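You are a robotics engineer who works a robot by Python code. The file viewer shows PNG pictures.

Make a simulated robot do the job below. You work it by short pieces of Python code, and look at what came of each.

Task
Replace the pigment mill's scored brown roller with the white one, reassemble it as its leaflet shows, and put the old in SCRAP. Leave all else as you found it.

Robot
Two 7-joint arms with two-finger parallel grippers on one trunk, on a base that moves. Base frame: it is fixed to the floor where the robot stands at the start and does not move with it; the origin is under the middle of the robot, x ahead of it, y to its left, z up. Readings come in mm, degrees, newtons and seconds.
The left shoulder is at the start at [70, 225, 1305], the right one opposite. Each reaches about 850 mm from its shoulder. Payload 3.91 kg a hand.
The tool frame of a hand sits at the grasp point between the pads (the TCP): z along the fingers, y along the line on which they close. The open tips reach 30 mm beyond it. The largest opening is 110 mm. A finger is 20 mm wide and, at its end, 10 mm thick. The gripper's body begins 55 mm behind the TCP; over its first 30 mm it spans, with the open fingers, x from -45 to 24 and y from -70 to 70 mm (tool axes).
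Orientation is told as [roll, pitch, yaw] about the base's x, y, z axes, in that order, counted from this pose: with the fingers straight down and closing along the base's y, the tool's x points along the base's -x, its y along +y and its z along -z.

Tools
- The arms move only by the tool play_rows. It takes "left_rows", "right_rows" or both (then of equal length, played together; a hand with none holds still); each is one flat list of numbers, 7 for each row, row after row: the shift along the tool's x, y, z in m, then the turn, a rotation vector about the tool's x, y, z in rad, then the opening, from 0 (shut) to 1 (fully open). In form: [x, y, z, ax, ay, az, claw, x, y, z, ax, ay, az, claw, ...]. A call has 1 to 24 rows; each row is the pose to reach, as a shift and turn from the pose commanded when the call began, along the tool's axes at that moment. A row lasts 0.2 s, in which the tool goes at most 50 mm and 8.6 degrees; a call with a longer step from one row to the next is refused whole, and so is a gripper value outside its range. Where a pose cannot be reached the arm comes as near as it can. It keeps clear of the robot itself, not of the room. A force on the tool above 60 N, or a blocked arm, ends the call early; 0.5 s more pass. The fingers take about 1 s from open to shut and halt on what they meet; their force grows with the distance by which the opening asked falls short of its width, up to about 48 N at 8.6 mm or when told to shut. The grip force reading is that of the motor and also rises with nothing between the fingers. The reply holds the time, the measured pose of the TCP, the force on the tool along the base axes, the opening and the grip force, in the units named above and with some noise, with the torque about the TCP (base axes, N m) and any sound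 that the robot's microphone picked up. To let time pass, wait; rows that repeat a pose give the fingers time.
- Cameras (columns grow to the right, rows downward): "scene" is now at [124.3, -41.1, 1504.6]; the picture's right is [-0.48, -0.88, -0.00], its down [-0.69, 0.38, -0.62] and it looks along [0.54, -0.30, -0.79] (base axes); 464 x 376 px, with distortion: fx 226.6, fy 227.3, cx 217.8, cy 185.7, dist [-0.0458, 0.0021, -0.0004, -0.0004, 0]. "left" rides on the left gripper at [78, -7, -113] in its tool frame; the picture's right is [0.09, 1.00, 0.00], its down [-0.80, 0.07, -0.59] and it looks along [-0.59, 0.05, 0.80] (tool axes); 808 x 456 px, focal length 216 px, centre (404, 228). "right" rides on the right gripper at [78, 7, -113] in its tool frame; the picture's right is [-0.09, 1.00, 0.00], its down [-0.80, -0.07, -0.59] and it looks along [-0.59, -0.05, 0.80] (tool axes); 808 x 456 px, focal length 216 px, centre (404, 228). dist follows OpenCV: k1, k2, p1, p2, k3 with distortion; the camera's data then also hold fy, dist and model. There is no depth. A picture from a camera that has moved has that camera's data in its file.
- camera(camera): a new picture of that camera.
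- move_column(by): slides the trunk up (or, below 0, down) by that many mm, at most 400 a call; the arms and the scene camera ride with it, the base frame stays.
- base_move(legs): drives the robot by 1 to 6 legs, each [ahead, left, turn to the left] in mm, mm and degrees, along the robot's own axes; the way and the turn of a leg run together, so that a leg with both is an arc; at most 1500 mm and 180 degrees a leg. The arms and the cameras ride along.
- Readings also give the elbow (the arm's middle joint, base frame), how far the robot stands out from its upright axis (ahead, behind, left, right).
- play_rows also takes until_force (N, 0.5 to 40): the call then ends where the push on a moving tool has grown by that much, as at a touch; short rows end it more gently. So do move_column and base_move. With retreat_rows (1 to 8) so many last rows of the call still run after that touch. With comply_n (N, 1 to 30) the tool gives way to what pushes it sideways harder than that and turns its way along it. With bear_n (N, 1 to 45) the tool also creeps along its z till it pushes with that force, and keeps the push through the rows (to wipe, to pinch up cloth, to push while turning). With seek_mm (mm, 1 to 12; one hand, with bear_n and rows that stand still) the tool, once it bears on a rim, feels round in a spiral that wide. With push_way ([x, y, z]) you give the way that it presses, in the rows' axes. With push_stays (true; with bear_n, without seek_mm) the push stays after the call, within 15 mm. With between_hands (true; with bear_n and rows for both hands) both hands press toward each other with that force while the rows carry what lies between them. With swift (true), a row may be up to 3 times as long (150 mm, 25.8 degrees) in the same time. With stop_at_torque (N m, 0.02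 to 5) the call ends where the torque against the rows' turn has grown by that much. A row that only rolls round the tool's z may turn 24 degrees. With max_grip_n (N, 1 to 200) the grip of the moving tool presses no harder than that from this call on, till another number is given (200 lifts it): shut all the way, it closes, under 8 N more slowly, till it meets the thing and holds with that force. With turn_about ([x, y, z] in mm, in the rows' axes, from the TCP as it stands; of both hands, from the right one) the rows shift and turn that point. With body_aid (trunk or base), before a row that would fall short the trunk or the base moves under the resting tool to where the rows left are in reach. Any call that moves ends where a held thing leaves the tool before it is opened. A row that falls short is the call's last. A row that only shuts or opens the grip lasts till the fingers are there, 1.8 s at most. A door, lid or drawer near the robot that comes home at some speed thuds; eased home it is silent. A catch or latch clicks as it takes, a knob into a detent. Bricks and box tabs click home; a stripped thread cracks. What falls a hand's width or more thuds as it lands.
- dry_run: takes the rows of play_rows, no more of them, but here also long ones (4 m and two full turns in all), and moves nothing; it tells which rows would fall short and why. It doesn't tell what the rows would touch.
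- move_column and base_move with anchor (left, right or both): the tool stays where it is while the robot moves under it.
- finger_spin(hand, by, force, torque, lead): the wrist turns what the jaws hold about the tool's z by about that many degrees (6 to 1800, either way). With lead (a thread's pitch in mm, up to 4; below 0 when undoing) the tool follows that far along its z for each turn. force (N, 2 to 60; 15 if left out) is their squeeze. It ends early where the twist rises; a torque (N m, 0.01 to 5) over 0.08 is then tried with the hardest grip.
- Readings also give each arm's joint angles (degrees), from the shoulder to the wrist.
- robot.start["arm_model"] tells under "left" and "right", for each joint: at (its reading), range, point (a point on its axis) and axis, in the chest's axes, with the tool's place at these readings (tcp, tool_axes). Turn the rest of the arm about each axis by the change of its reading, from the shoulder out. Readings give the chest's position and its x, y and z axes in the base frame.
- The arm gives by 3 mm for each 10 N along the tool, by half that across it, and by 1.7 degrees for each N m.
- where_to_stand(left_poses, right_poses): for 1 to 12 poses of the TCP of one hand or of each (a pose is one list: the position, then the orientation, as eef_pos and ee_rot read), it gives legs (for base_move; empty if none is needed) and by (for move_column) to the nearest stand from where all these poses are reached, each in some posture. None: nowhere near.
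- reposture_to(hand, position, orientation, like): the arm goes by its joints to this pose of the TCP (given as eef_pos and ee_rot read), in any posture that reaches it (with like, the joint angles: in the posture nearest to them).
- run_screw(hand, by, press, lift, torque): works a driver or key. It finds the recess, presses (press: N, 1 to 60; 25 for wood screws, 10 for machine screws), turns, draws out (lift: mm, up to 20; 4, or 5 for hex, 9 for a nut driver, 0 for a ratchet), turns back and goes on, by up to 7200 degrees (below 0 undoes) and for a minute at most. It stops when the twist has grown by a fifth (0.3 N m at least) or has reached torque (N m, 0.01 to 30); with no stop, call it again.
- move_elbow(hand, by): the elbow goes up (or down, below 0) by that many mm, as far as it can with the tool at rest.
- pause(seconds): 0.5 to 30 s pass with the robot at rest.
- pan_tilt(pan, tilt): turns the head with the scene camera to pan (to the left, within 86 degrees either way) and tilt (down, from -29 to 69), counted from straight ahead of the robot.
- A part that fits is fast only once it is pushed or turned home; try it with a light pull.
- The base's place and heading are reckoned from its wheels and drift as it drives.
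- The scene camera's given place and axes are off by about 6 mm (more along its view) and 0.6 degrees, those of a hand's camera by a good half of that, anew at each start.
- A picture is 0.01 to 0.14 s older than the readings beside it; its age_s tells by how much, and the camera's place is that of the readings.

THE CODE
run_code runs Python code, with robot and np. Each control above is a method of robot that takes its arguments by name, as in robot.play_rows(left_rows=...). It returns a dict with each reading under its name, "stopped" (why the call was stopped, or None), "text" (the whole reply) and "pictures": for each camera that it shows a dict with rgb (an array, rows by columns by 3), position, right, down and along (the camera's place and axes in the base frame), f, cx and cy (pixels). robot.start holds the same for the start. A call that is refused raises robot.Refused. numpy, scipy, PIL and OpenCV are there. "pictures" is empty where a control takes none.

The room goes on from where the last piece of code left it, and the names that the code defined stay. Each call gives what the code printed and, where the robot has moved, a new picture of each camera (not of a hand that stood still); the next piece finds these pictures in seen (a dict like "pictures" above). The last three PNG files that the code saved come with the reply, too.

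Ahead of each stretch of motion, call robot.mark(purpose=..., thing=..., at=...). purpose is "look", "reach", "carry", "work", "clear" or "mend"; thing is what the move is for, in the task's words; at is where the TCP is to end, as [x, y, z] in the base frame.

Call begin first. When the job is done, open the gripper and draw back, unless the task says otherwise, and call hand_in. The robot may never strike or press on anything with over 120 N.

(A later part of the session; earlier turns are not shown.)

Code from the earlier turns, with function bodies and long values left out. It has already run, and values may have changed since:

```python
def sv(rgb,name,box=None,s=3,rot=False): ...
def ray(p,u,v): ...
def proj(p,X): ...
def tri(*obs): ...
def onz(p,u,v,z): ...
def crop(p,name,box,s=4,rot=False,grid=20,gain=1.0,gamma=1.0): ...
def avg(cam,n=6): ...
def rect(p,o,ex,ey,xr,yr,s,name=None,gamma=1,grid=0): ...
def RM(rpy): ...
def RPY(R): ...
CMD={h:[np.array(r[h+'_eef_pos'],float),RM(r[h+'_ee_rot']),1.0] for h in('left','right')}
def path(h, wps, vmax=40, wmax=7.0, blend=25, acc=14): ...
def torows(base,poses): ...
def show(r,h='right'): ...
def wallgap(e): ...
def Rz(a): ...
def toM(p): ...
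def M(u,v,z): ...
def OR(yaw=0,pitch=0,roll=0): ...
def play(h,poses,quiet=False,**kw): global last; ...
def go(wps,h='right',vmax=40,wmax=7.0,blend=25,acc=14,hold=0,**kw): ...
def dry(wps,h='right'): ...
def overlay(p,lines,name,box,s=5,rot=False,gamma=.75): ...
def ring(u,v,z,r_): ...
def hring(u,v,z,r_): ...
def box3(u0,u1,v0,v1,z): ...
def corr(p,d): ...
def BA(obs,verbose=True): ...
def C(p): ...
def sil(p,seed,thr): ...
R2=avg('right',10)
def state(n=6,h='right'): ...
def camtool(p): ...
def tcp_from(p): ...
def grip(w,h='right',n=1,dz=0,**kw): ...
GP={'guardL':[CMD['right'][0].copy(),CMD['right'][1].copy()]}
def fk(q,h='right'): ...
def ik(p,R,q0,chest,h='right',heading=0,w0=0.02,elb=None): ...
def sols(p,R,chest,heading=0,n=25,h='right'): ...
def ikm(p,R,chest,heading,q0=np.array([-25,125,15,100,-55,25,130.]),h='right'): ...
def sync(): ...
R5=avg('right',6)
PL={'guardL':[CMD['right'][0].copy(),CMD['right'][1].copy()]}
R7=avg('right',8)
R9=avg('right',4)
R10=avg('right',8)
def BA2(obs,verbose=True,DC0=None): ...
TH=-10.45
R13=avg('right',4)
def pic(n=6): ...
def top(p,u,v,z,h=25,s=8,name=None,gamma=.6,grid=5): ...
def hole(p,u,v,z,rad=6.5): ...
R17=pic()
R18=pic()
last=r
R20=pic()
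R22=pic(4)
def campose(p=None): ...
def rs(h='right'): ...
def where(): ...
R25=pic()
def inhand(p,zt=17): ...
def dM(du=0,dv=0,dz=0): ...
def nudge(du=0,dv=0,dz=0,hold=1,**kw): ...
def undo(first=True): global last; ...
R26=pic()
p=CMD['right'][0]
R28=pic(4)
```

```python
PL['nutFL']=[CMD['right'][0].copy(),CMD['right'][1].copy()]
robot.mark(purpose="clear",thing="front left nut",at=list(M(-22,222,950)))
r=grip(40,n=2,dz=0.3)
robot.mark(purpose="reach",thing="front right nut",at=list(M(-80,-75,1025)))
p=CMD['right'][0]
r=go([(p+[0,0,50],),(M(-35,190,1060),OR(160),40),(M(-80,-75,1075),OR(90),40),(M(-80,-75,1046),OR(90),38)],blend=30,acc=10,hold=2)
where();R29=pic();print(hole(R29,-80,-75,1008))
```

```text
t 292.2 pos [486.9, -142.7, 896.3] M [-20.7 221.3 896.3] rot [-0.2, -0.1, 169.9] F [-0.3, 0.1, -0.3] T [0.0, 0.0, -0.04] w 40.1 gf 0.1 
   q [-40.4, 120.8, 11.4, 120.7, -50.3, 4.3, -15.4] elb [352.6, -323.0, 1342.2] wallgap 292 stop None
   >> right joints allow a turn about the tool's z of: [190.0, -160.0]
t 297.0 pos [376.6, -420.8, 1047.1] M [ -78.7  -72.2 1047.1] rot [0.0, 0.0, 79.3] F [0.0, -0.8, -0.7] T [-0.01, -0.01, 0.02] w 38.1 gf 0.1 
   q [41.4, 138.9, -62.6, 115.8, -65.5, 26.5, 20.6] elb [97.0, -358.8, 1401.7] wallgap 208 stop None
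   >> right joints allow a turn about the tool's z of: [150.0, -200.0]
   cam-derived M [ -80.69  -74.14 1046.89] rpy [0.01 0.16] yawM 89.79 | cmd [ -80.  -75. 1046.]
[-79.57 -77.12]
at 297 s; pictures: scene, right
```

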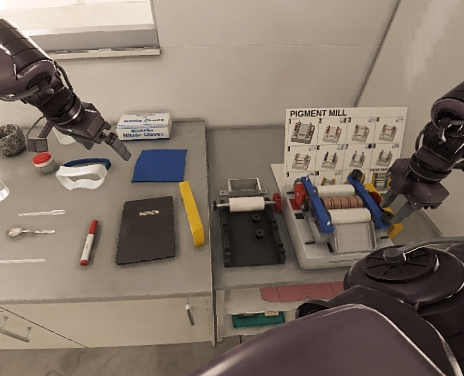

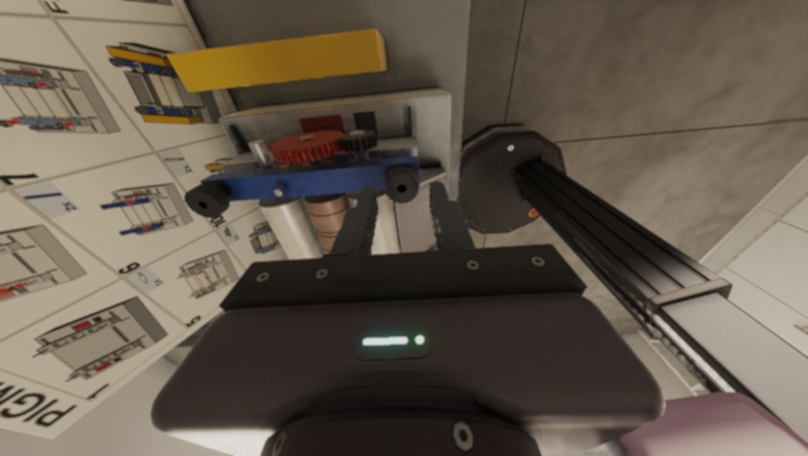

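```python
r=go([(M(-79.4,-77.0,1024.5),OR(90),36)],vmax=12,acc=8,hold=1)
where()
r=grip(0,n=2,max_grip_n=25)
where();R30=pic();print(hole(R30,-80,-75,1008),inhand(R30,toM(campose(R30)[0])[2]-1008))
```

```text
t 298.4 pos [377.0, -422.7, 1026.7] M [ -78.   -74.  1026.7] rot [0.2, 0.0, 79.7] F [-0.3, 0.0, -0.5] T [-0.03, -0.01, 0.0] w 35.7 gf 0.0 
   q [41.4, 136.9, -65.7, 115.1, -63.3, 24.4, 20.1] elb [106.2, -365.3, 1394.1] wallgap 203 stop None
   >> right joints allow a turn about the tool's z of: [150.0, -200.0]
   cam-derived M [ -79.44  -76.22 1026.21] rpy [0.27 0.04] yawM 90.08 | cmd [ -79.4  -77.  1024.5]
t 299.8 pos [377.2, -422.9, 1026.7] M [ -77.8  -74.2 1026.7] rot [-0.2, 0.4, 79.6] F [1.4, -1.8, -0.5] T [-0.01, -0.02, -0.01] w 25.0 gf 22.4 
   q [41.5, 137.1, -65.7, 115.6, -63.1, 23.8, 20.4] elb [103.0, -364.2, 1393.4] wallgap 204 stop None
   >> right joints allow a turn about the tool's z of: [150.0, -200.0]
   cam-derived M [ -79.05  -75.87 1026.13] rpy [-0.04  0.35] yawM 90.04 | cmd [ -79.4  -77.  1024.5]
[-78.59 -75.08] [-0.91 -0.45 18.13]
at 300 s; pictures: scene, right
```

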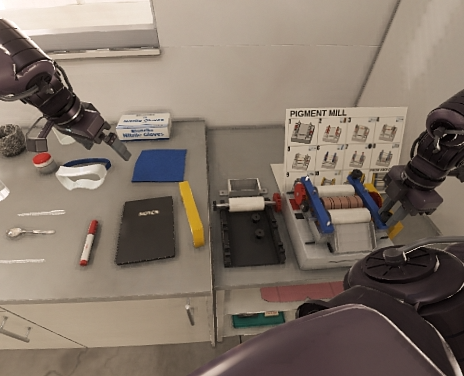

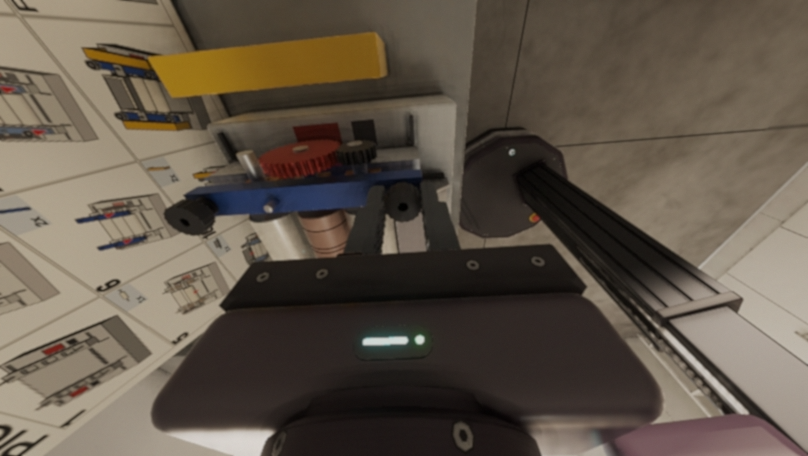

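```python
robot.mark(purpose="work",thing="front right nut",at=list(M(-80,-75,1035)))
undo()
R31=pic();print(inhand(R31))
```

```text
t 372.2 pos [376.6, -422.4, 1029.3] M [ -78.4  -73.8 1029.3] rot [0.3, 0.3, -99.3] F [-0.1, 0.2, 0.2] T [0.02, -0.03, 0.02] w 39.4 gf 0.0 
   q [19.2, 147.0, -65.9, 118.2, -36.6, 32.7, -151.2] elb [148.4, -307.8, 1464.9] wallgap 268 stop None
   >> fingers rolled: -1080.0
   >> strokes: 7
t 414.0 pos [375.3, -424.8, 1036.8] M [ -79.3  -76.4 1036.8] rot [0.1, 0.5, -99.1] F [-0.2, 1.0, -0.3] T [-0.01, 0.02, 0.03] w 25.1 gf 15.8 
   q [20.0, 147.3, -65.5, 117.6, -38.2, 33.8, -152.4] elb [142.1, -307.5, 1464.3] wallgap 267 stop it has come off its thread and is still held
   >> fingers rolled: -540.0
   >> strokes: 4
   >> stopped: it has come off its thread and is still held
   cam-derived M [ -80.26  -75.34 1035.91] rpy [0.19 0.49] yawM -88.68 | cmd [ -80.26  -75.34 1035.91]
[ 0.65 -0.41 17.  ]
at 414 s; pictures: scene, right
```

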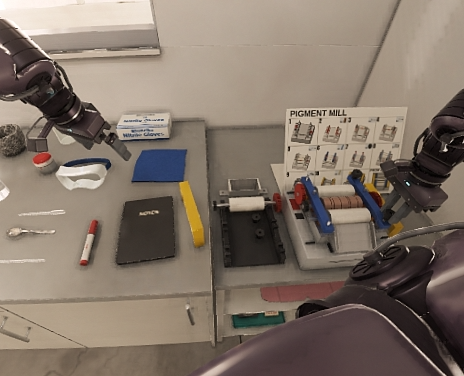

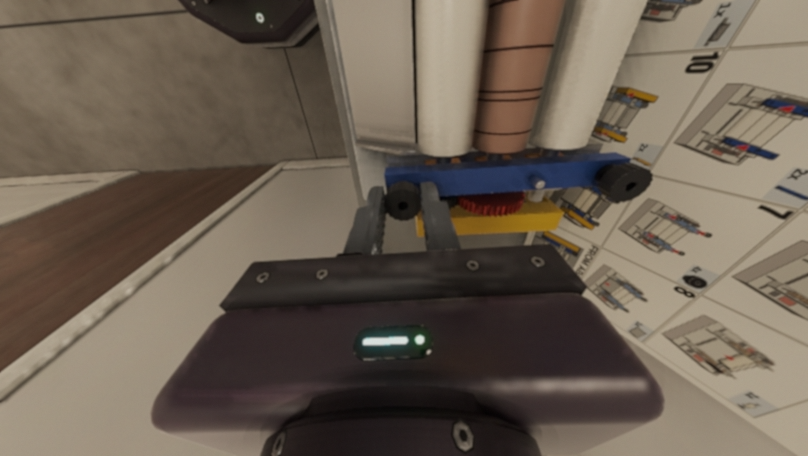

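```python
robot.mark(purpose="carry",thing="front right nut",at=list(M(-115,-200,888)))
p=CMD['right'][0]
r=go([(p+[0,0,30],OR(271.3)),(M(-112,-195,1045),OR(215)),(M(-115,-200,970),OR(180)),(M(-115,-200,903),OR(180))],blend=14,hold=1,acc=10)
where();R32=pic(4)
p=CMD['right'][0]
r=go([(p+[0,0,-28],)],vmax=8,until_force=3)
rs();where();R33=pic(4);print(inhand(R33))
```

```text
t 418.3 pos [318.1, -540.3, 903.9] M [-114.6 -200.3  903.9] rot [0.1, 0.0, 170.0] F [0.1, -0.3, -0.1] T [-0.02, 0.05, 0.0] w 24.8 gf 22.9 
   q [51.5, 126.4, -96.9, 93.1, -49.4, 19.3, -89.3] elb [117.5, -396.5, 1333.7] wallgap 175 stop None
   >> right joints allow a turn about the tool's z of: [270.0, -140.0]
   cam-derived M [-115.38 -200.16  904.17] rpy [0.29 0.07] yawM 180.4 | cmd [-115. -200.  903.]
t 419.8 pos [320.6, -541.8, 889.7] M [-111.9 -201.4  889.7] rot [0.2, 0.0, 169.5] F [0.6, -0.4, 0.7] T [0.01, -0.01, -0.02] w 24.8 gf 23.1 
   q [51.9, 124.5, -98.9, 91.8, -47.6, 19.0, -88.3] elb [125.3, -400.2, 1326.5] wallgap 173 stop stopped in row 3 (right hand): the force on the tool changed by as much as was asked; the commanded pose now lies on the row's line, as far along as the tool got
   >> right joints allow a turn about the tool's z of: [280.0, -140.0]
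   >> stopped in row 3 (right hand): the force on the tool changed by as much as was asked; the commanded pose now lies on the row's line, as far along as the tool got
   cam-derived M [-113.84 -200.25  889.83] rpy [ 0.33 -0.05] yawM 179.97 | cmd [-113.84 -200.25  889.83]
[ 0.54 -0.26 17.  ]
at 420 s; pictures: scene, right
```

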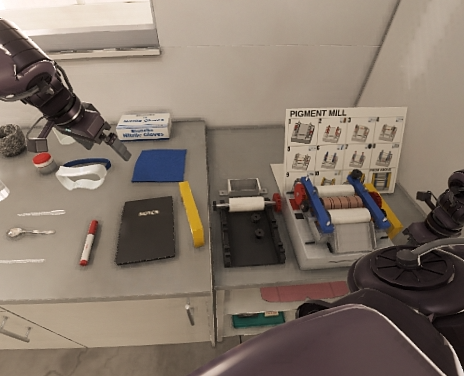

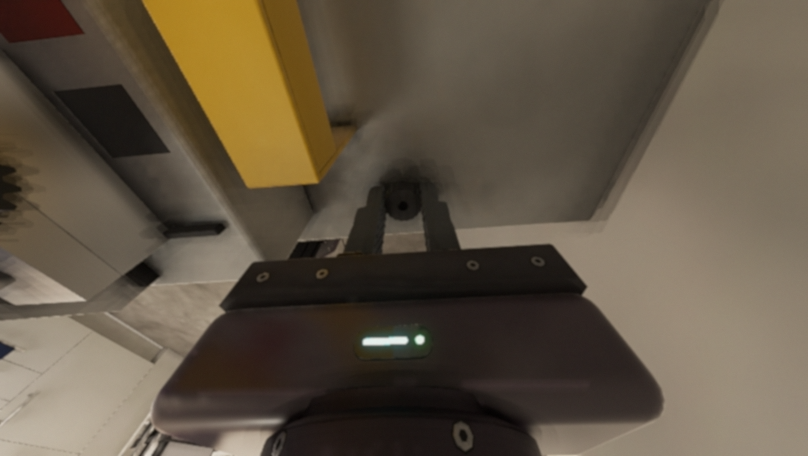

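```python
PL['nutFR']=[CMD['right'][0].copy(),CMD['right'][1].copy()]
robot.mark(purpose="clear",thing="front right nut",at=list(M(-114,-200,950)))
r=grip(40,n=2,dz=0.3)
robot.mark(purpose="reach",thing="rear right nut",at=list(M(80,-75,1025)))
p=CMD['right'][0]
r=go([(p+[0,0,85],),(M(-60,-165,1062),OR(150),40),(M(80,-75,1075),OR(90),40),(M(80,-75,1046),OR(90),38)],blend=30,acc=10,hold=2)
where();R34=pic();print(hole(R34,80,-75,1008))
```

```text
t 420.8 pos [320.2, -539.4, 890.0] M [-112.7 -199.1  890. ] rot [0.2, -0.1, 169.5] F [-0.5, 0.5, -0.7] T [-0.01, -0.02, 0.01] w 40.2 gf 0.2 
   q [51.9, 124.5, -98.9, 92.0, -47.6, 18.9, -88.3] elb [125.6, -402.4, 1329.4] wallgap 171 stop None
   >> right joints allow a turn about the tool's z of: [280.0, -140.0]
t 425.8 pos [532.3, -451.7, 1047.4] M [  80.   -74.4 1047.4] rot [0.2, -0.3, 79.5] F [0.6, 0.6, -0.2] T [-0.01, 0.02, 0.02] w 38.3 gf 0.2 
   q [4.0, 119.7, -30.1, 81.0, -69.2, 33.3, 16.8] elb [250.2, -366.1, 1373.1] wallgap 230 stop None
   >> right joints allow a turn about the tool's z of: [160.0, -230.0]
   cam-derived M [  80.36  -73.61 1045.89] rpy [ 0.09 -0.22] yawM 89.94 | cmd [  80.  -75. 1046.]
[ 81.49 -75.17]
at 426 s; pictures: scene, right
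```

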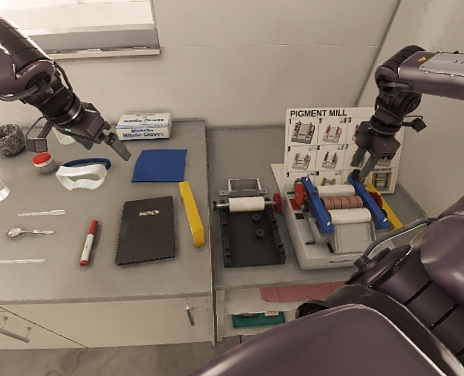

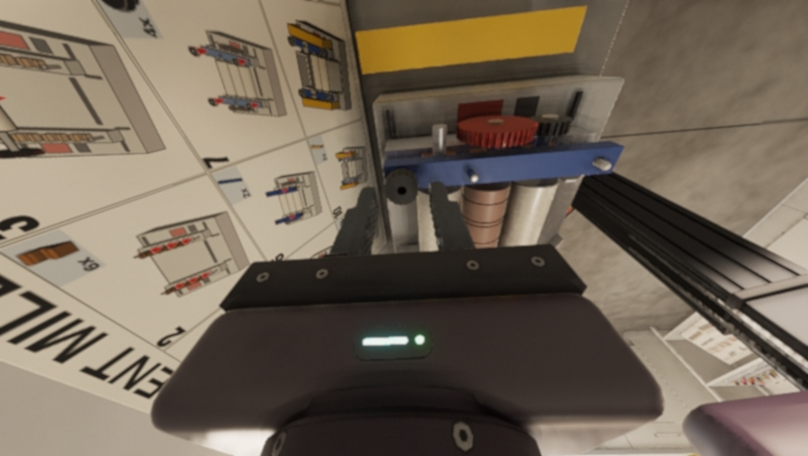

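```python
r=go([(M(80.8,-76.0,1025),OR(90),36)],vmax=12,acc=8,hold=1)
where()
r=grip(0,n=2,max_grip_n=25)
where();R35=pic();ih=inhand(R35,toM(campose(R35)[0])[2]-1008);print(hole(R35,80,-75,1008),ih)
if np.hypot(*last['right_force'][:2])<4 and abs(ih[0])<1.6:
    robot.mark(purpose="work",thing="rear right nut",at=list(M(80,-75,1035)))
    undo()
    R36=pic();print(inhand(R36))
```

```text
t 427.2 pos [535.4, -452.4, 1026.6] M [  83.2  -74.5 1026.6] rot [-0.2, -0.4, 79.5] F [-0.1, 0.0, -1.0] T [-0.01, 0.04, -0.01] w 36.2 gf 0.0 
   q [3.6, 117.4, -30.9, 80.8, -67.3, 31.5, 17.3] elb [252.7, -371.3, 1366.5] wallgap 226 stop None
   >> right joints allow a turn about the tool's z of: [160.0, -240.0]
   cam-derived M [  81.1   -75.77 1026.41] rpy [-0.03 -0.52] yawM 89.95 | cmd [  80.8  -76.  1025. ]
t 428.4 pos [534.8, -453.7, 1026.4] M [  82.8  -75.9 1026.4] rot [-0.1, -0.5, 79.5] F [-4.1, 2.2, 0.2] T [-0.04, -0.08, 0.01] w 25.0 gf 22.3 
   q [3.3, 117.3, -30.7, 80.5, -67.4, 31.7, 17.1] elb [253.3, -373.0, 1364.5] wallgap 224 stop None
   >> right joints allow a turn about the tool's z of: [160.0, -240.0]
   cam-derived M [  80.81  -76.2  1026.07] rpy [ 0.09 -0.57] yawM 89.91 | cmd [  80.8  -76.  1025. ]
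[ 81.05 -74.82] [-1.2  -0.26 18.08]
at 428 s; pictures: scene, right
```

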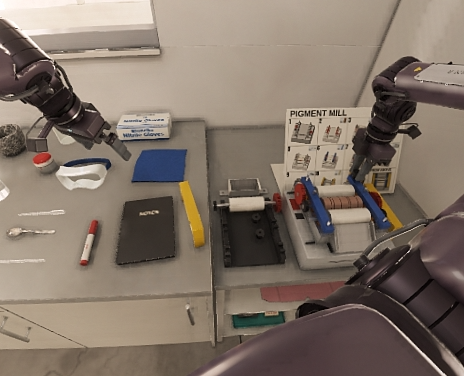

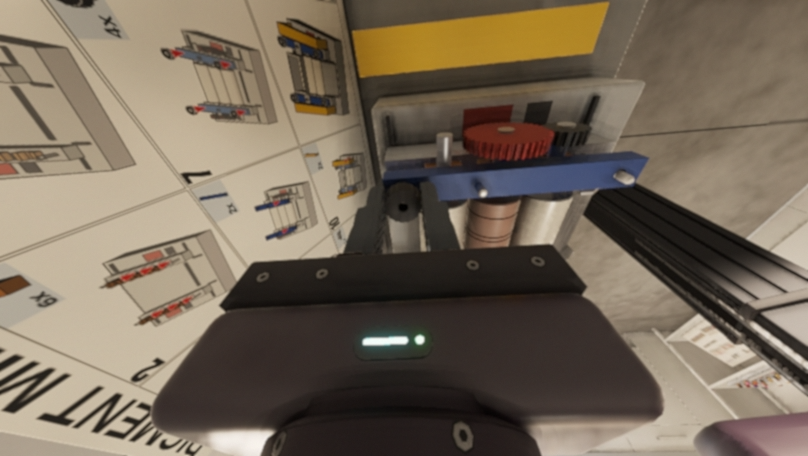

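```python
robot.mark(purpose="work",thing="rear right nut",at=list(M(80,-75,1035)))
r=nudge(-0.9,0.6,0,hold=0)
undo()
R36=pic();print(inhand(R36))
```

```text
t 429.1 pos [534.8, -453.7, 1026.4] M [  82.8  -75.9 1026.4] rot [-0.1, -0.5, 79.5] F [0.4, -2.5, -0.2] T [-0.02, -0.06, 0.03] w 25.0 gf 22.3 
   q [4.1, 117.5, -31.3, 81.1, -67.4, 31.5, 17.3] elb [253.2, -371.6, 1365.7] wallgap 225 stop None
   >> right joints allow a turn about the tool's z of: [160.0, -230.0]
t 490.4 pos [533.4, -452.6, 1027.9] M [  81.2  -75.  1027.9] rot [0.0, 1.2, -69.9] F [0.2, 0.2, -0.5] T [-0.02, 0.04, -0.01] w 38.8 gf 0.2 
   q [-22.8, 143.6, -52.2, 89.2, -1.4, 49.4, -153.6] elb [316.4, -266.9, 1444.0] wallgap 340 stop None
   >> fingers rolled: -930.0
   >> strokes: 6
t 554.4 pos [534.2, -451.9, 1036.7] M [  81.9  -74.2 1036.7] rot [-0.3, -0.2, 144.1] F [1.1, -0.3, 0.1] T [0.03, -0.02, -0.01] w 24.3 gf 17.3 
   q [-3.8, 127.1, -36.1, 84.4, -52.2, 40.8, -38.5] elb [262.6, -342.2, 1401.9] wallgap 256 stop it has come off its thread and is still held
   >> fingers rolled: -634.0
   >> strokes: 6
   >> stopped: it has come off its thread and is still held
   cam-derived M [  82.96  -75.31 1036.27] rpy [-0.27 -0.17] yawM 154.56 | cmd [  82.96  -75.31 1036.27]
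[ 0.27 -0.07 17.  ]
at 554 s; pictures: scene, right
```

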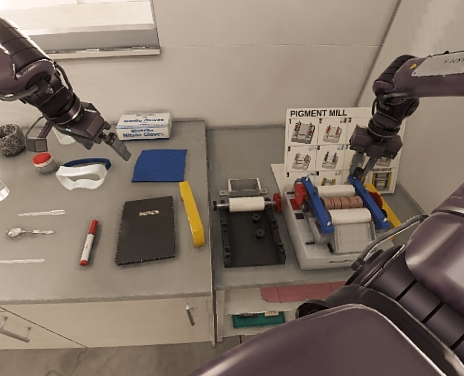

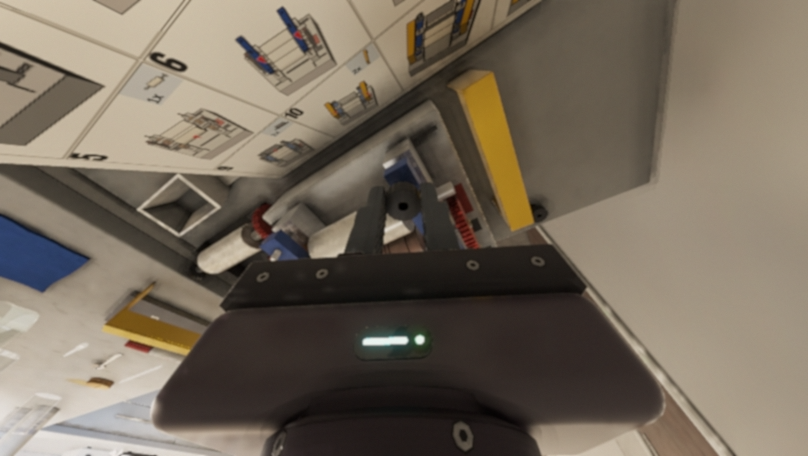

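```python
robot.mark(purpose="carry",thing="rear right nut",at=list(M(-115,-253,890)))
p=CMD['right'][0]
r=go([(p+[0,0,32],),(M(-105,-240,1030),OR(180)),(M(-115,-253,960),OR(180)),(M(-115,-253,903),OR(180))],blend=14,hold=1,acc=10)
where();R37=pic(4)
p=CMD['right'][0]
r=go([(p+[0,0,-25],)],vmax=8,until_force=3)
rs();where();R38=pic(4);print(inhand(R38))
```

```text
t 557.7 pos [306.7, -592.8, 904.7] M [-116.3 -254.   904.7] rot [0.0, 0.1, 169.5] F [-0.6, 0.1, -0.4] T [0.0, 0.0, 0.01] w 24.2 gf 23.8 
   q [24.9, 122.2, -96.0, 84.5, -23.9, 33.7, -78.7] elb [184.9, -387.6, 1365.0] wallgap 197 stop None
   >> right joints allow a turn about the tool's z of: [290.0, -150.0]
   cam-derived M [-116.69 -253.18  904.43] rpy [ 0.17 -0.04] yawM 179.92 | cmd [-115. -253.  903.]
t 559.1 pos [306.7, -590.7, 890.8] M [-116.7 -252.   890.8] rot [0.0, 0.1, 169.5] F [-0.5, -0.3, 0.1] T [-0.01, 0.02, 0.0] w 24.2 gf 23.2 
   q [25.3, 120.3, -97.1, 83.8, -22.8, 32.7, -78.1] elb [190.0, -391.6, 1359.0] wallgap 194 stop stopped in row 4 (right hand): the force on the tool changed by as much as was asked; the commanded pose now lies on the row's line, as far along as the tool got
   >> right joints allow a turn about the tool's z of: [290.0, -150.0]
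   >> stopped in row 4 (right hand): the force on the tool changed by as much as was asked; the commanded pose now lies on the row's line, as far along as the tool got
   cam-derived M [-117.   -251.8   890.36] rpy [0.1  0.02] yawM 179.92 | cmd [-117.   -251.8   890.36]
[ 0.02  0.07 17.  ]
at 559 s; pictures: scene, right
```

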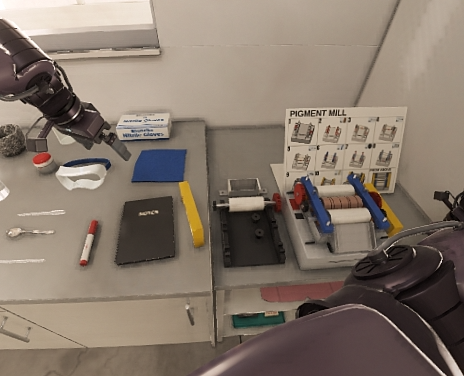

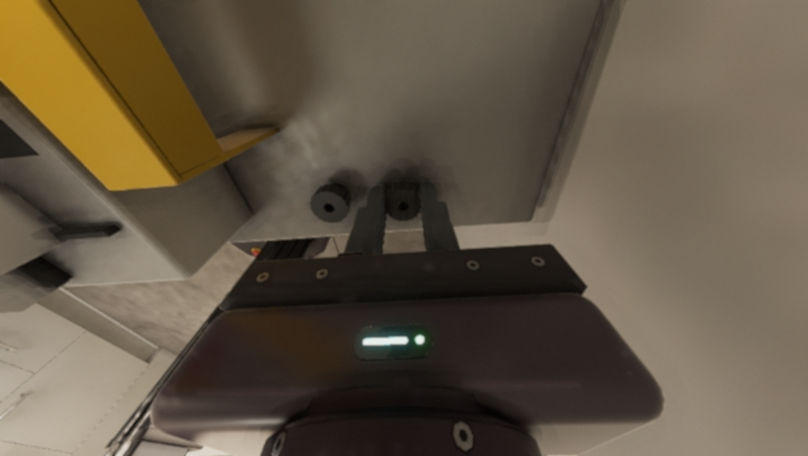

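```python
PL['nutBR']=[CMD['right'][0].copy(),CMD['right'][1].copy()]
def T3(*o):
    X,e=tri(*[(C(p),u,v) for p,u,v in o]);return toM(X),e
print('rear shaft L',T3((R18,377,124.5),(R20,382,112),(R22,752,290),(R5,163,118.5)))
print('mid shaft L',T3((R22,660,353),(R5,141,64),(R28,778,264)))
print('mid shaft R',T3((R9,499,217),(R34,495,121),(R35,506,130),(R30,300,149)))
def model(za=963,rr=22,hl=54.5):
    Ls=[ring(u,v,za,rr) for u in(-45,0,45) for v in(-hl,hl)]
    for s in(-1,1): Ls+=[box3(-94,94,s*65,s*85,987)]
    return Ls
_=overlay(C(R31),model(),'a.png',(340,0,680,250),4.5)
_=overlay(C(R7),model(),'b.png',(410,20,720,230),5)
_=overlay(C(R13),model(),'c.png',(280,0,600,140),4.8)
```

```text
rear shaft L (array([ 44.85, 105.65, 961.4 ]), [0.8, 0.8, 1.7, 1.0])
mid shaft L (array([  0.22, 106.68, 961.9 ]), [0.7, 0.3, 0.4])
mid shaft R (array([   0.38, -107.55,  960.5 ]), [1.2, 0.7, 0.9, 1.4])
at 559 s; pictures: a.png, b.png, c.png
```

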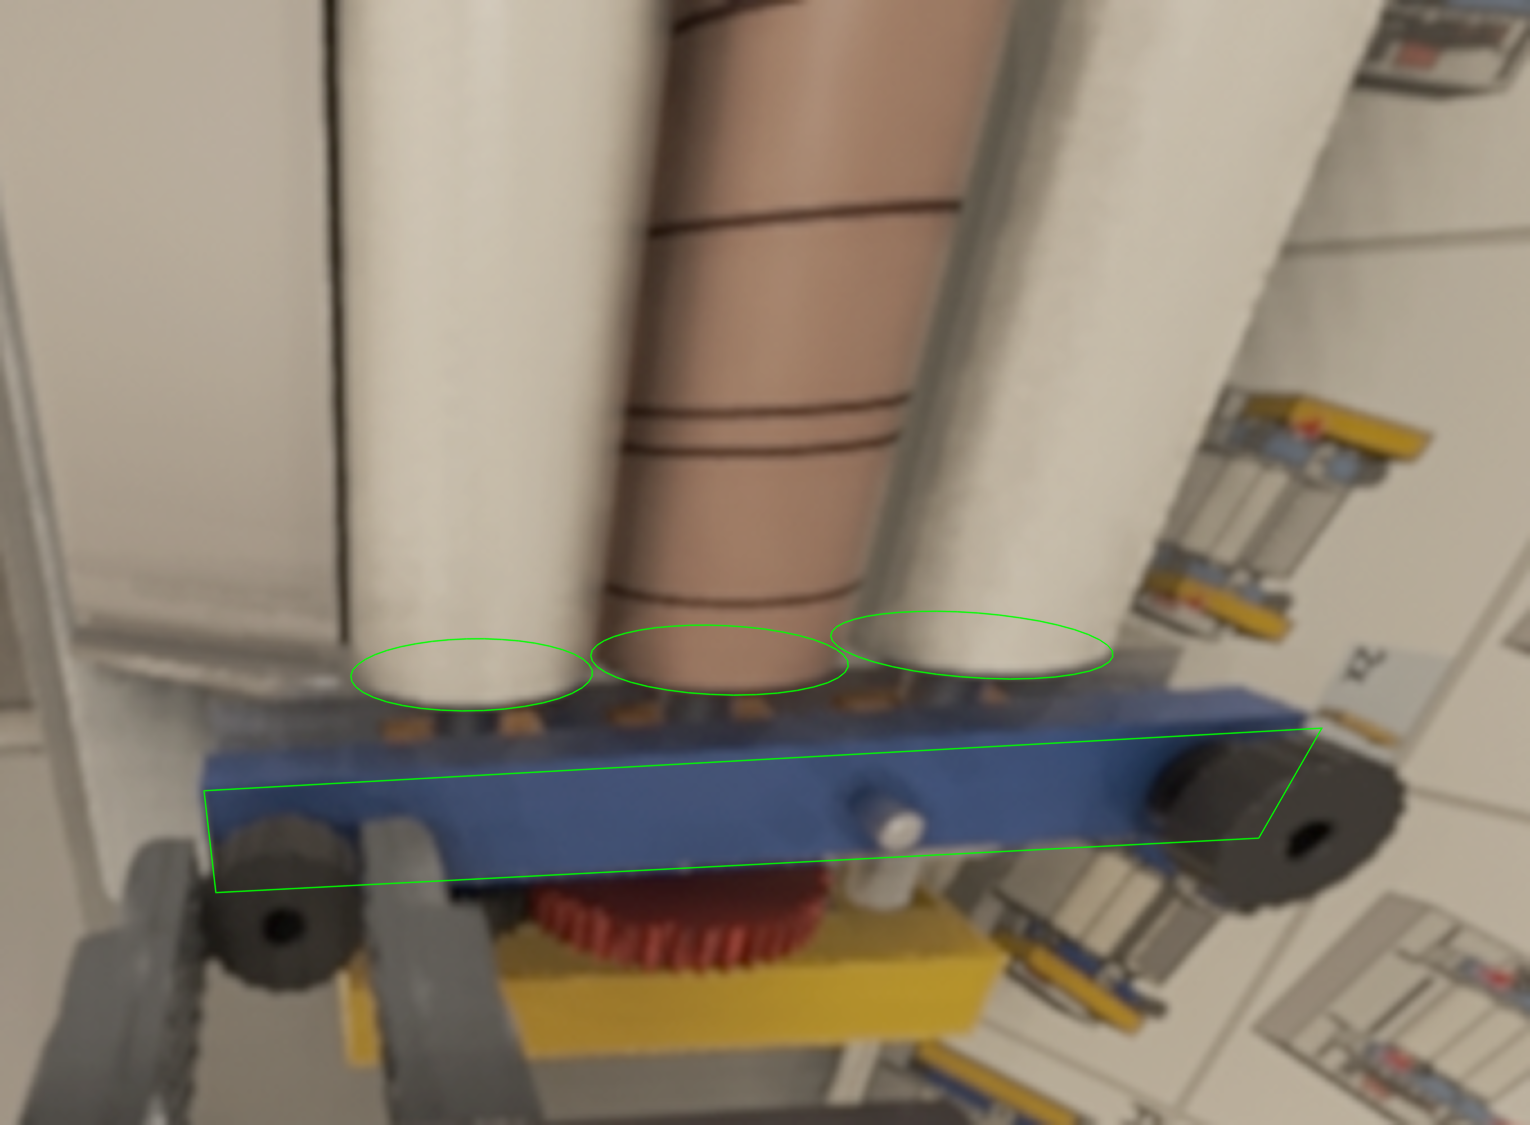

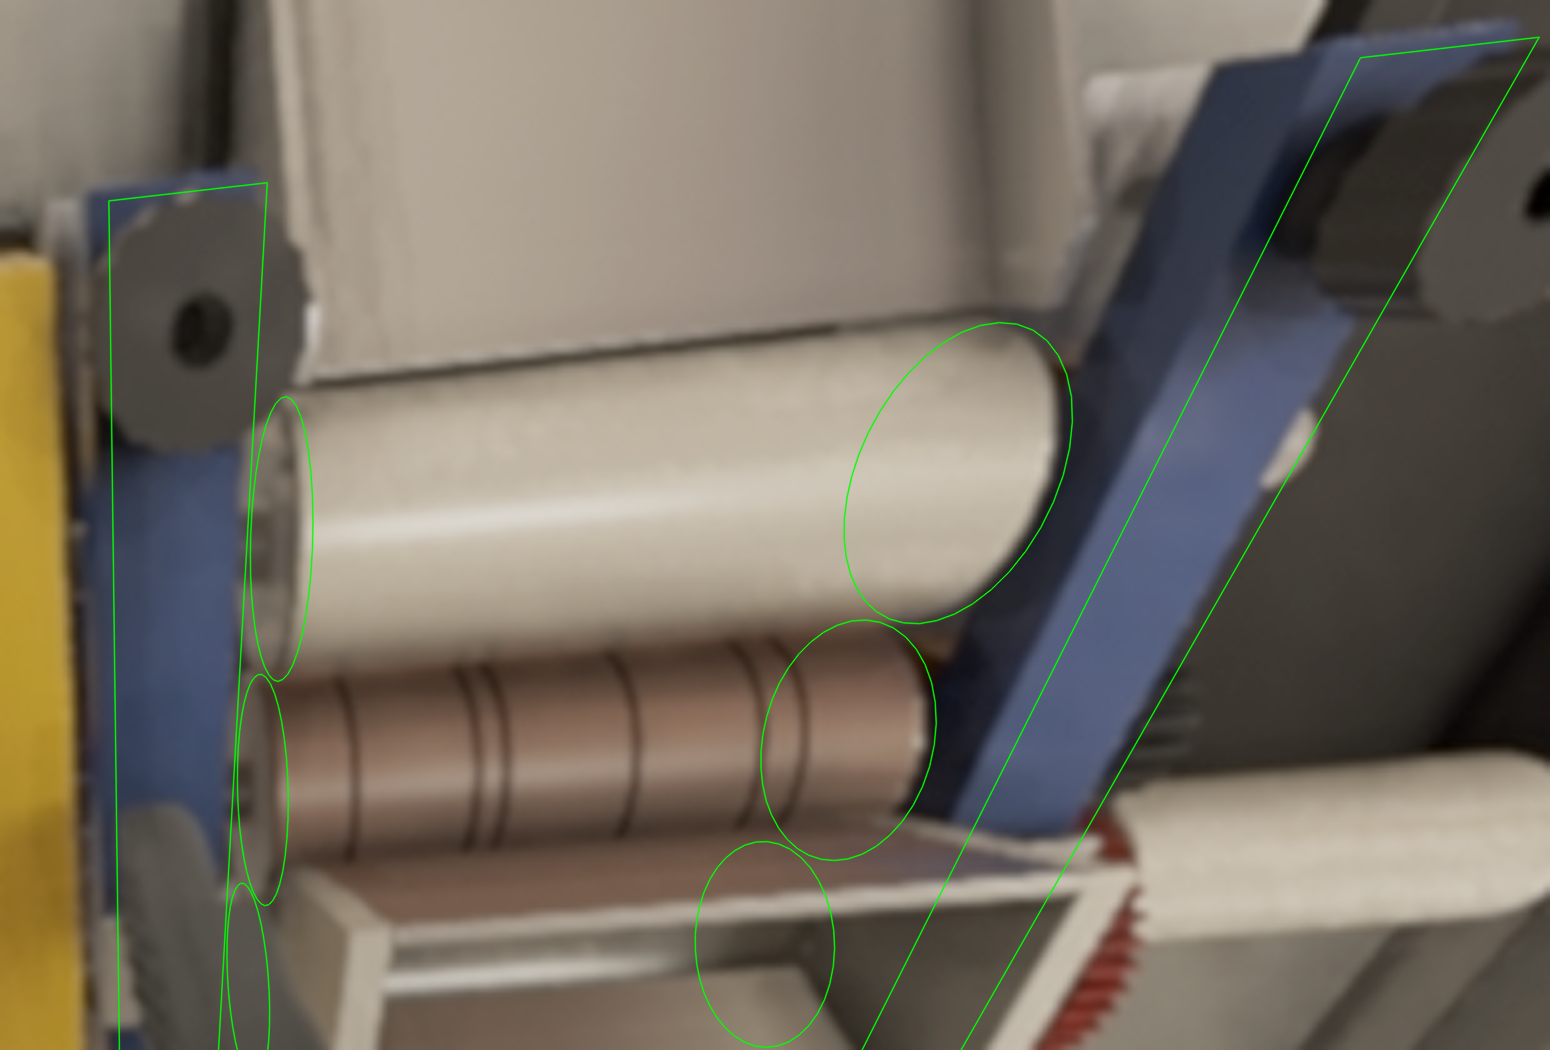

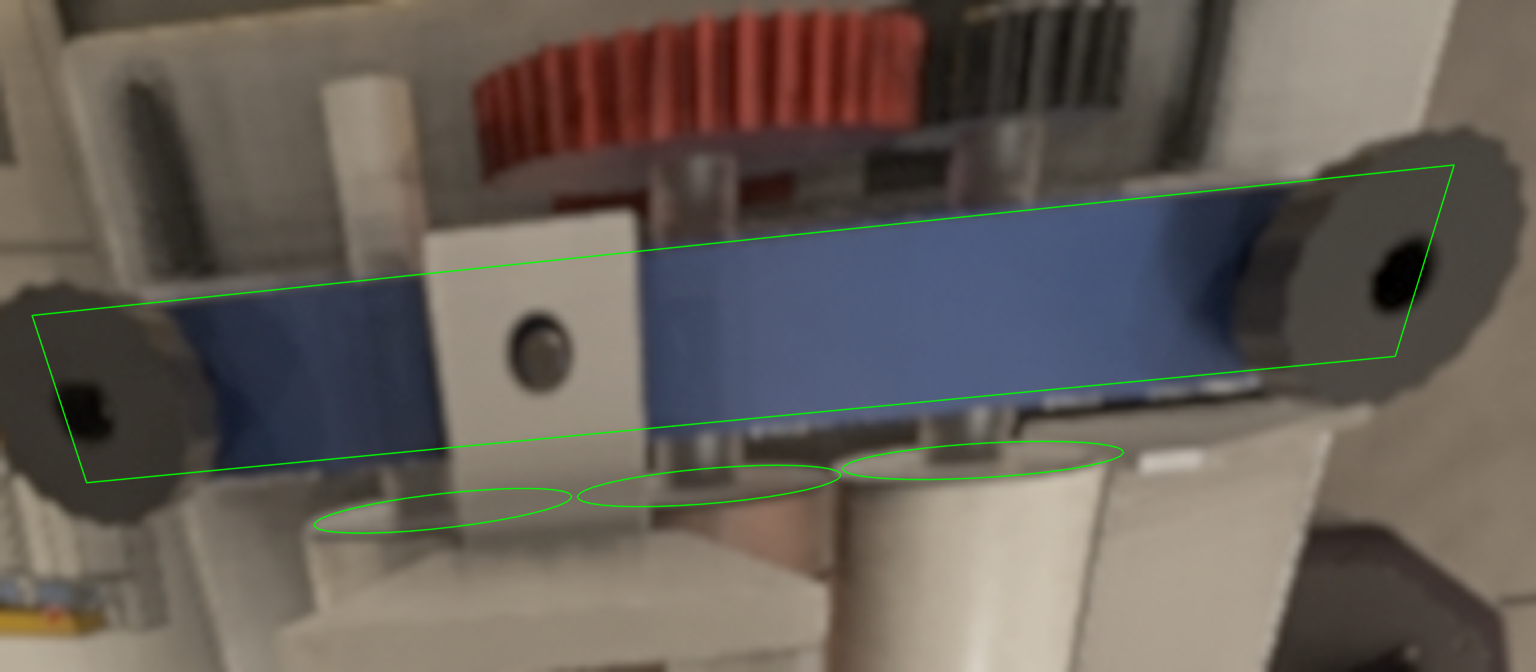

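```python
print('apron wall top',T3((R13,524,95.5),(R10,504,90),(R7,473,84)))
crop(R13,'a.png',(470,60,600,230),7,gamma=.7,grid=10)
crop(R31,'b.png',(330,90,450,190),9,gamma=.7,grid=10)
crop(R2,'c.png',(170,10,350,140),7,gamma=.7,grid=10)
```

```text
apron wall top (array([-76.46, -52.06, 964.6 ]), [0.4, 1.1, 0.8])
at 559 s; pictures: a.png, b.png, c.png
```

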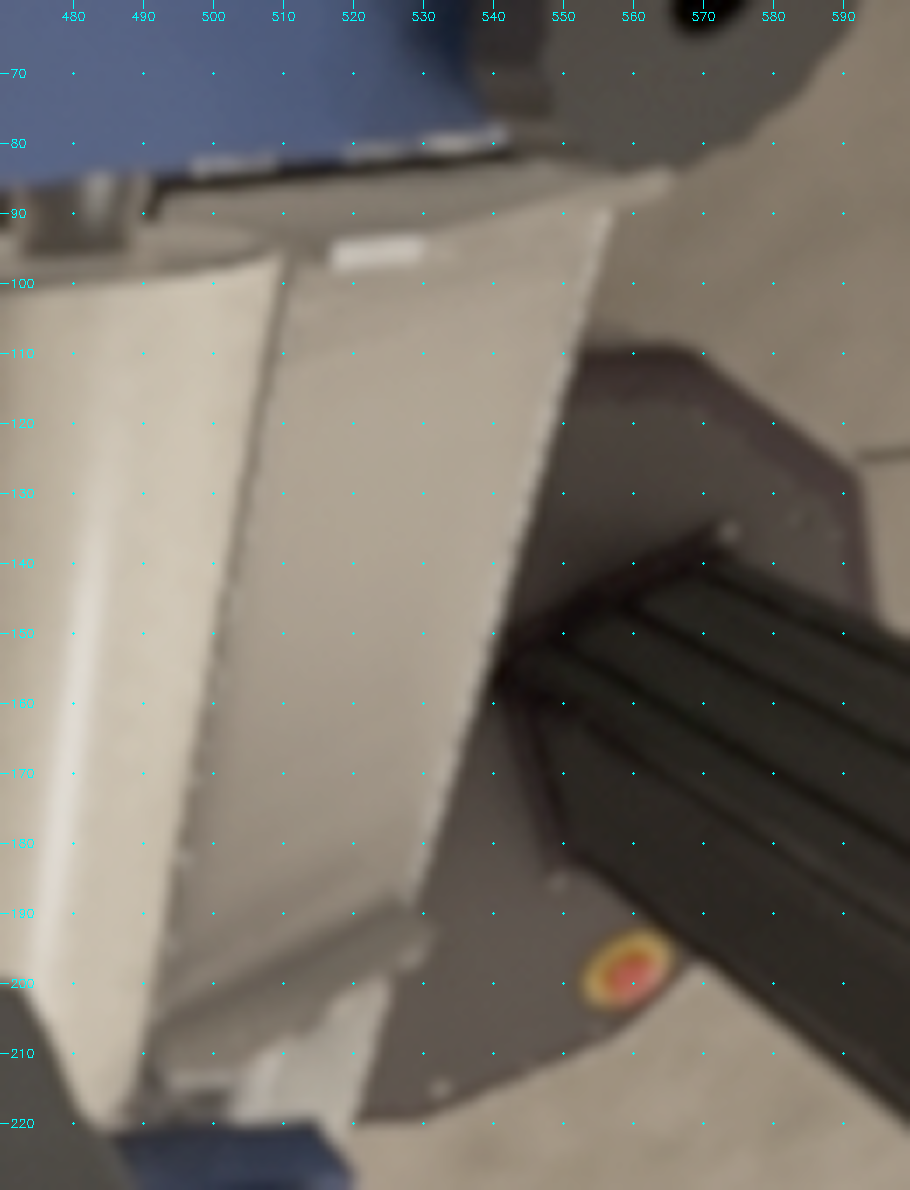

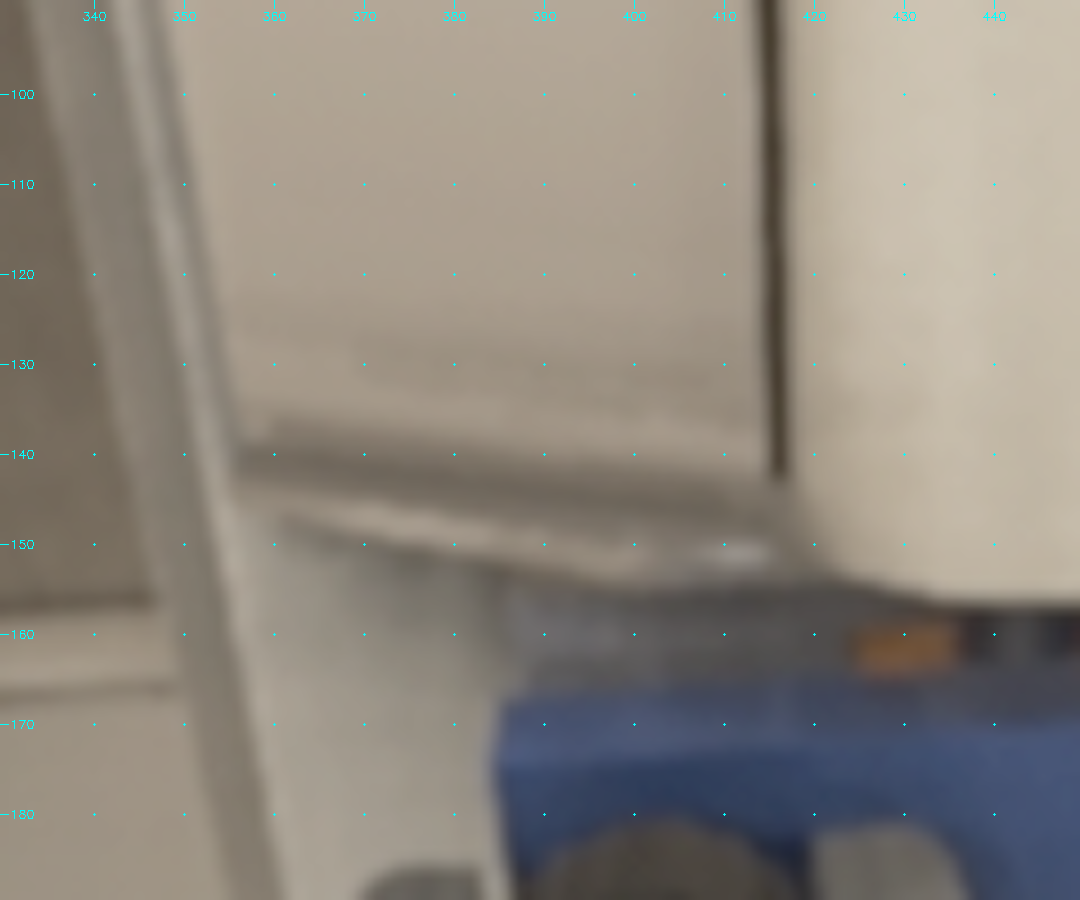

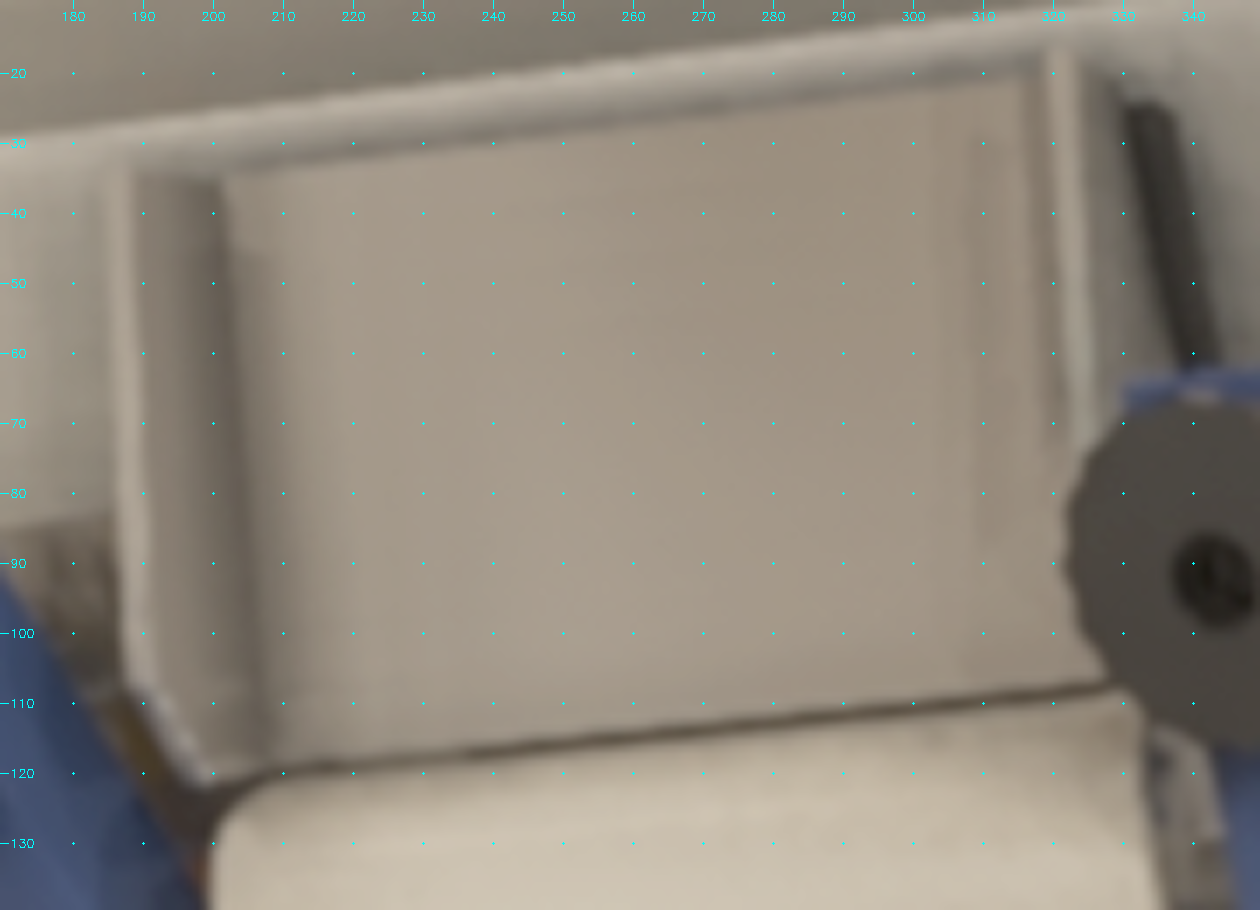

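```python
robot.mark(purpose="clear",thing="rear right nut",at=list(M(-117,-252,950)))
r=grip(38,n=2,dz=0.3)
robot.mark(purpose="reach",thing="right cap",at=list(M(-73,-75,1006)))
p=CMD['right'][0]
r=go([(p+[0,0,85],),(M(-95,-170,1055),OR(180),36),(M(-73,-75.3,1062),OR(180),34),(M(-73,-75.3,1036),OR(180),34)],blend=30,acc=10,hold=2)
where();R39=pic()
_=rect(C(R39),M(0,0,986),-Rz(TH)[:,1],-Rz(TH)[:,0],(35,125),(-40,110),8,'a.png',gamma=.7,grid=5)
```

```text
t 560.8 pos [308.3, -591.7, 889.5] M [-114.9 -252.7  889.5] rot [-0.1, 0.0, 169.5] F [-0.5, 0.5, -0.4] T [-0.04, 0.01, 0.0] w 38.1 gf 0.1 
   q [25.3, 120.1, -97.0, 83.4, -22.9, 32.9, -78.1] elb [190.1, -392.9, 1354.5] wallgap 192 stop None
   >> right joints allow a turn about the tool's z of: [290.0, -150.0]
t 563.7 pos [383.9, -424.0, 1034.6] M [ -71.   -74.  1034.6] rot [-0.3, -0.1, 170.0] F [-0.5, 0.3, -0.6] T [0.03, 0.02, 0.01] w 34.2 gf 0.0 
   q [35.1, 138.9, -63.4, 114.5, -58.4, 28.1, -68.5] elb [116.5, -354.2, 1417.7] wallgap 216 stop None
   >> right joints allow a turn about the tool's z of: [240.0, -110.0]
   cam-derived M [ -71.06  -75.44 1035.3 ] rpy [-0.21 -0.05] yawM 180.48 | cmd [ -73.   -75.3 1036. ]
at 564 s; pictures: scene, right, a.png
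```

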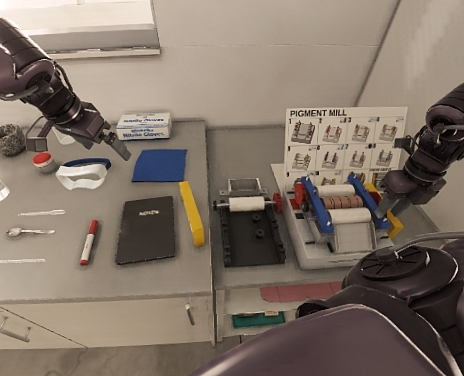

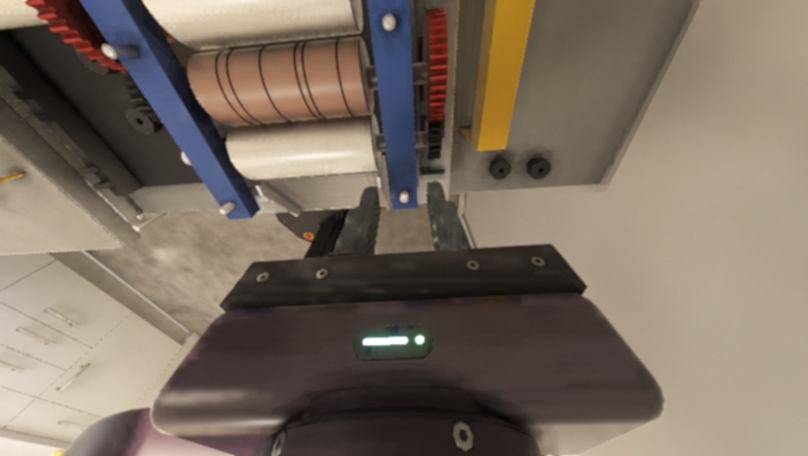

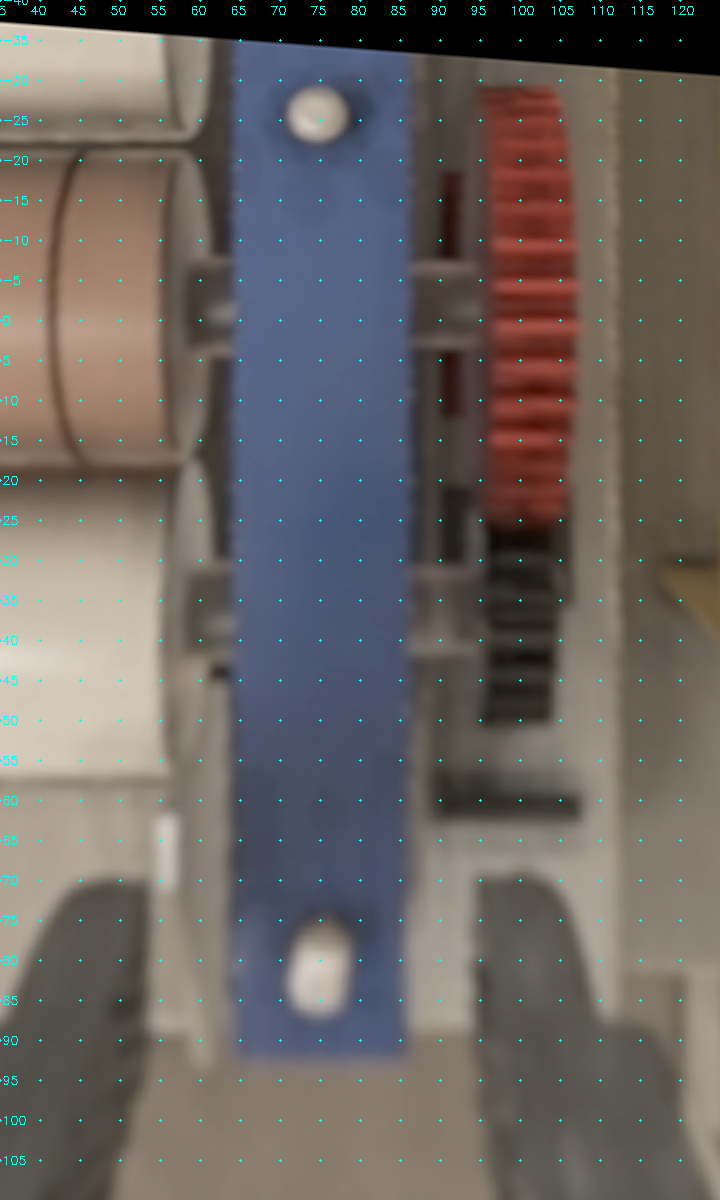

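```python
r=go([(M(-75.5,-75,1006.5),OR(179.7),32)],vmax=12,acc=8,hold=1,until_force=4)
where()
r=grip(0,n=2,max_grip_n=45)
p_,R_=where();GP['capR']=[p_,R_];R40=pic()
```

```text
t 565.8 pos [380.7, -425.3, 1005.5] M [ -73.9  -75.9 1005.5] rot [-0.2, -0.2, 169.5] F [0.1, -0.9, 1.5] T [0.05, -0.01, 0.01] w 32.5 gf 0.2 
   q [35.6, 136.4, -67.5, 114.9, -55.4, 24.3, -67.4] elb [121.3, -360.6, 1408.1] wallgap 211 stop stopped in row 5 (right hand): the force on the tool changed by as much as was asked; the commanded pose now lies on the row's line, as far along as the tool got
   >> right joints allow a turn about the tool's z of: [240.0, -110.0]
   >> stopped in row 5 (right hand): the force on the tool changed by as much as was asked; the commanded pose now lies on the row's line, as far along as the tool got
   cam-derived M [ -75.71  -76.25 1005.25] rpy [-0.18 -0.02] yawM 179.86 | cmd [ -73.89  -75.89 1005.5 ]
t 567.0 pos [381.2, -425.3, 1005.7] M [ -73.4  -75.8 1005.7] rot [-0.3, -0.3, 169.5] F [-0.4, 1.9, -0.5] T [0.03, -0.03, 0.0] w 21.5 gf 48.0 
   q [35.5, 136.4, -67.4, 114.8, -55.4, 24.5, -67.5] elb [121.3, -360.6, 1408.1] wallgap 211 stop None
   >> right joints allow a turn about the tool's z of: [240.0, -110.0]
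   cam-derived M [ -74.91  -75.4  1005.54] rpy [-0.25 -0.15] yawM 179.92 | cmd [ -73.89  -75.89 1005.5 ]
at 567 s; pictures: scene, right
```

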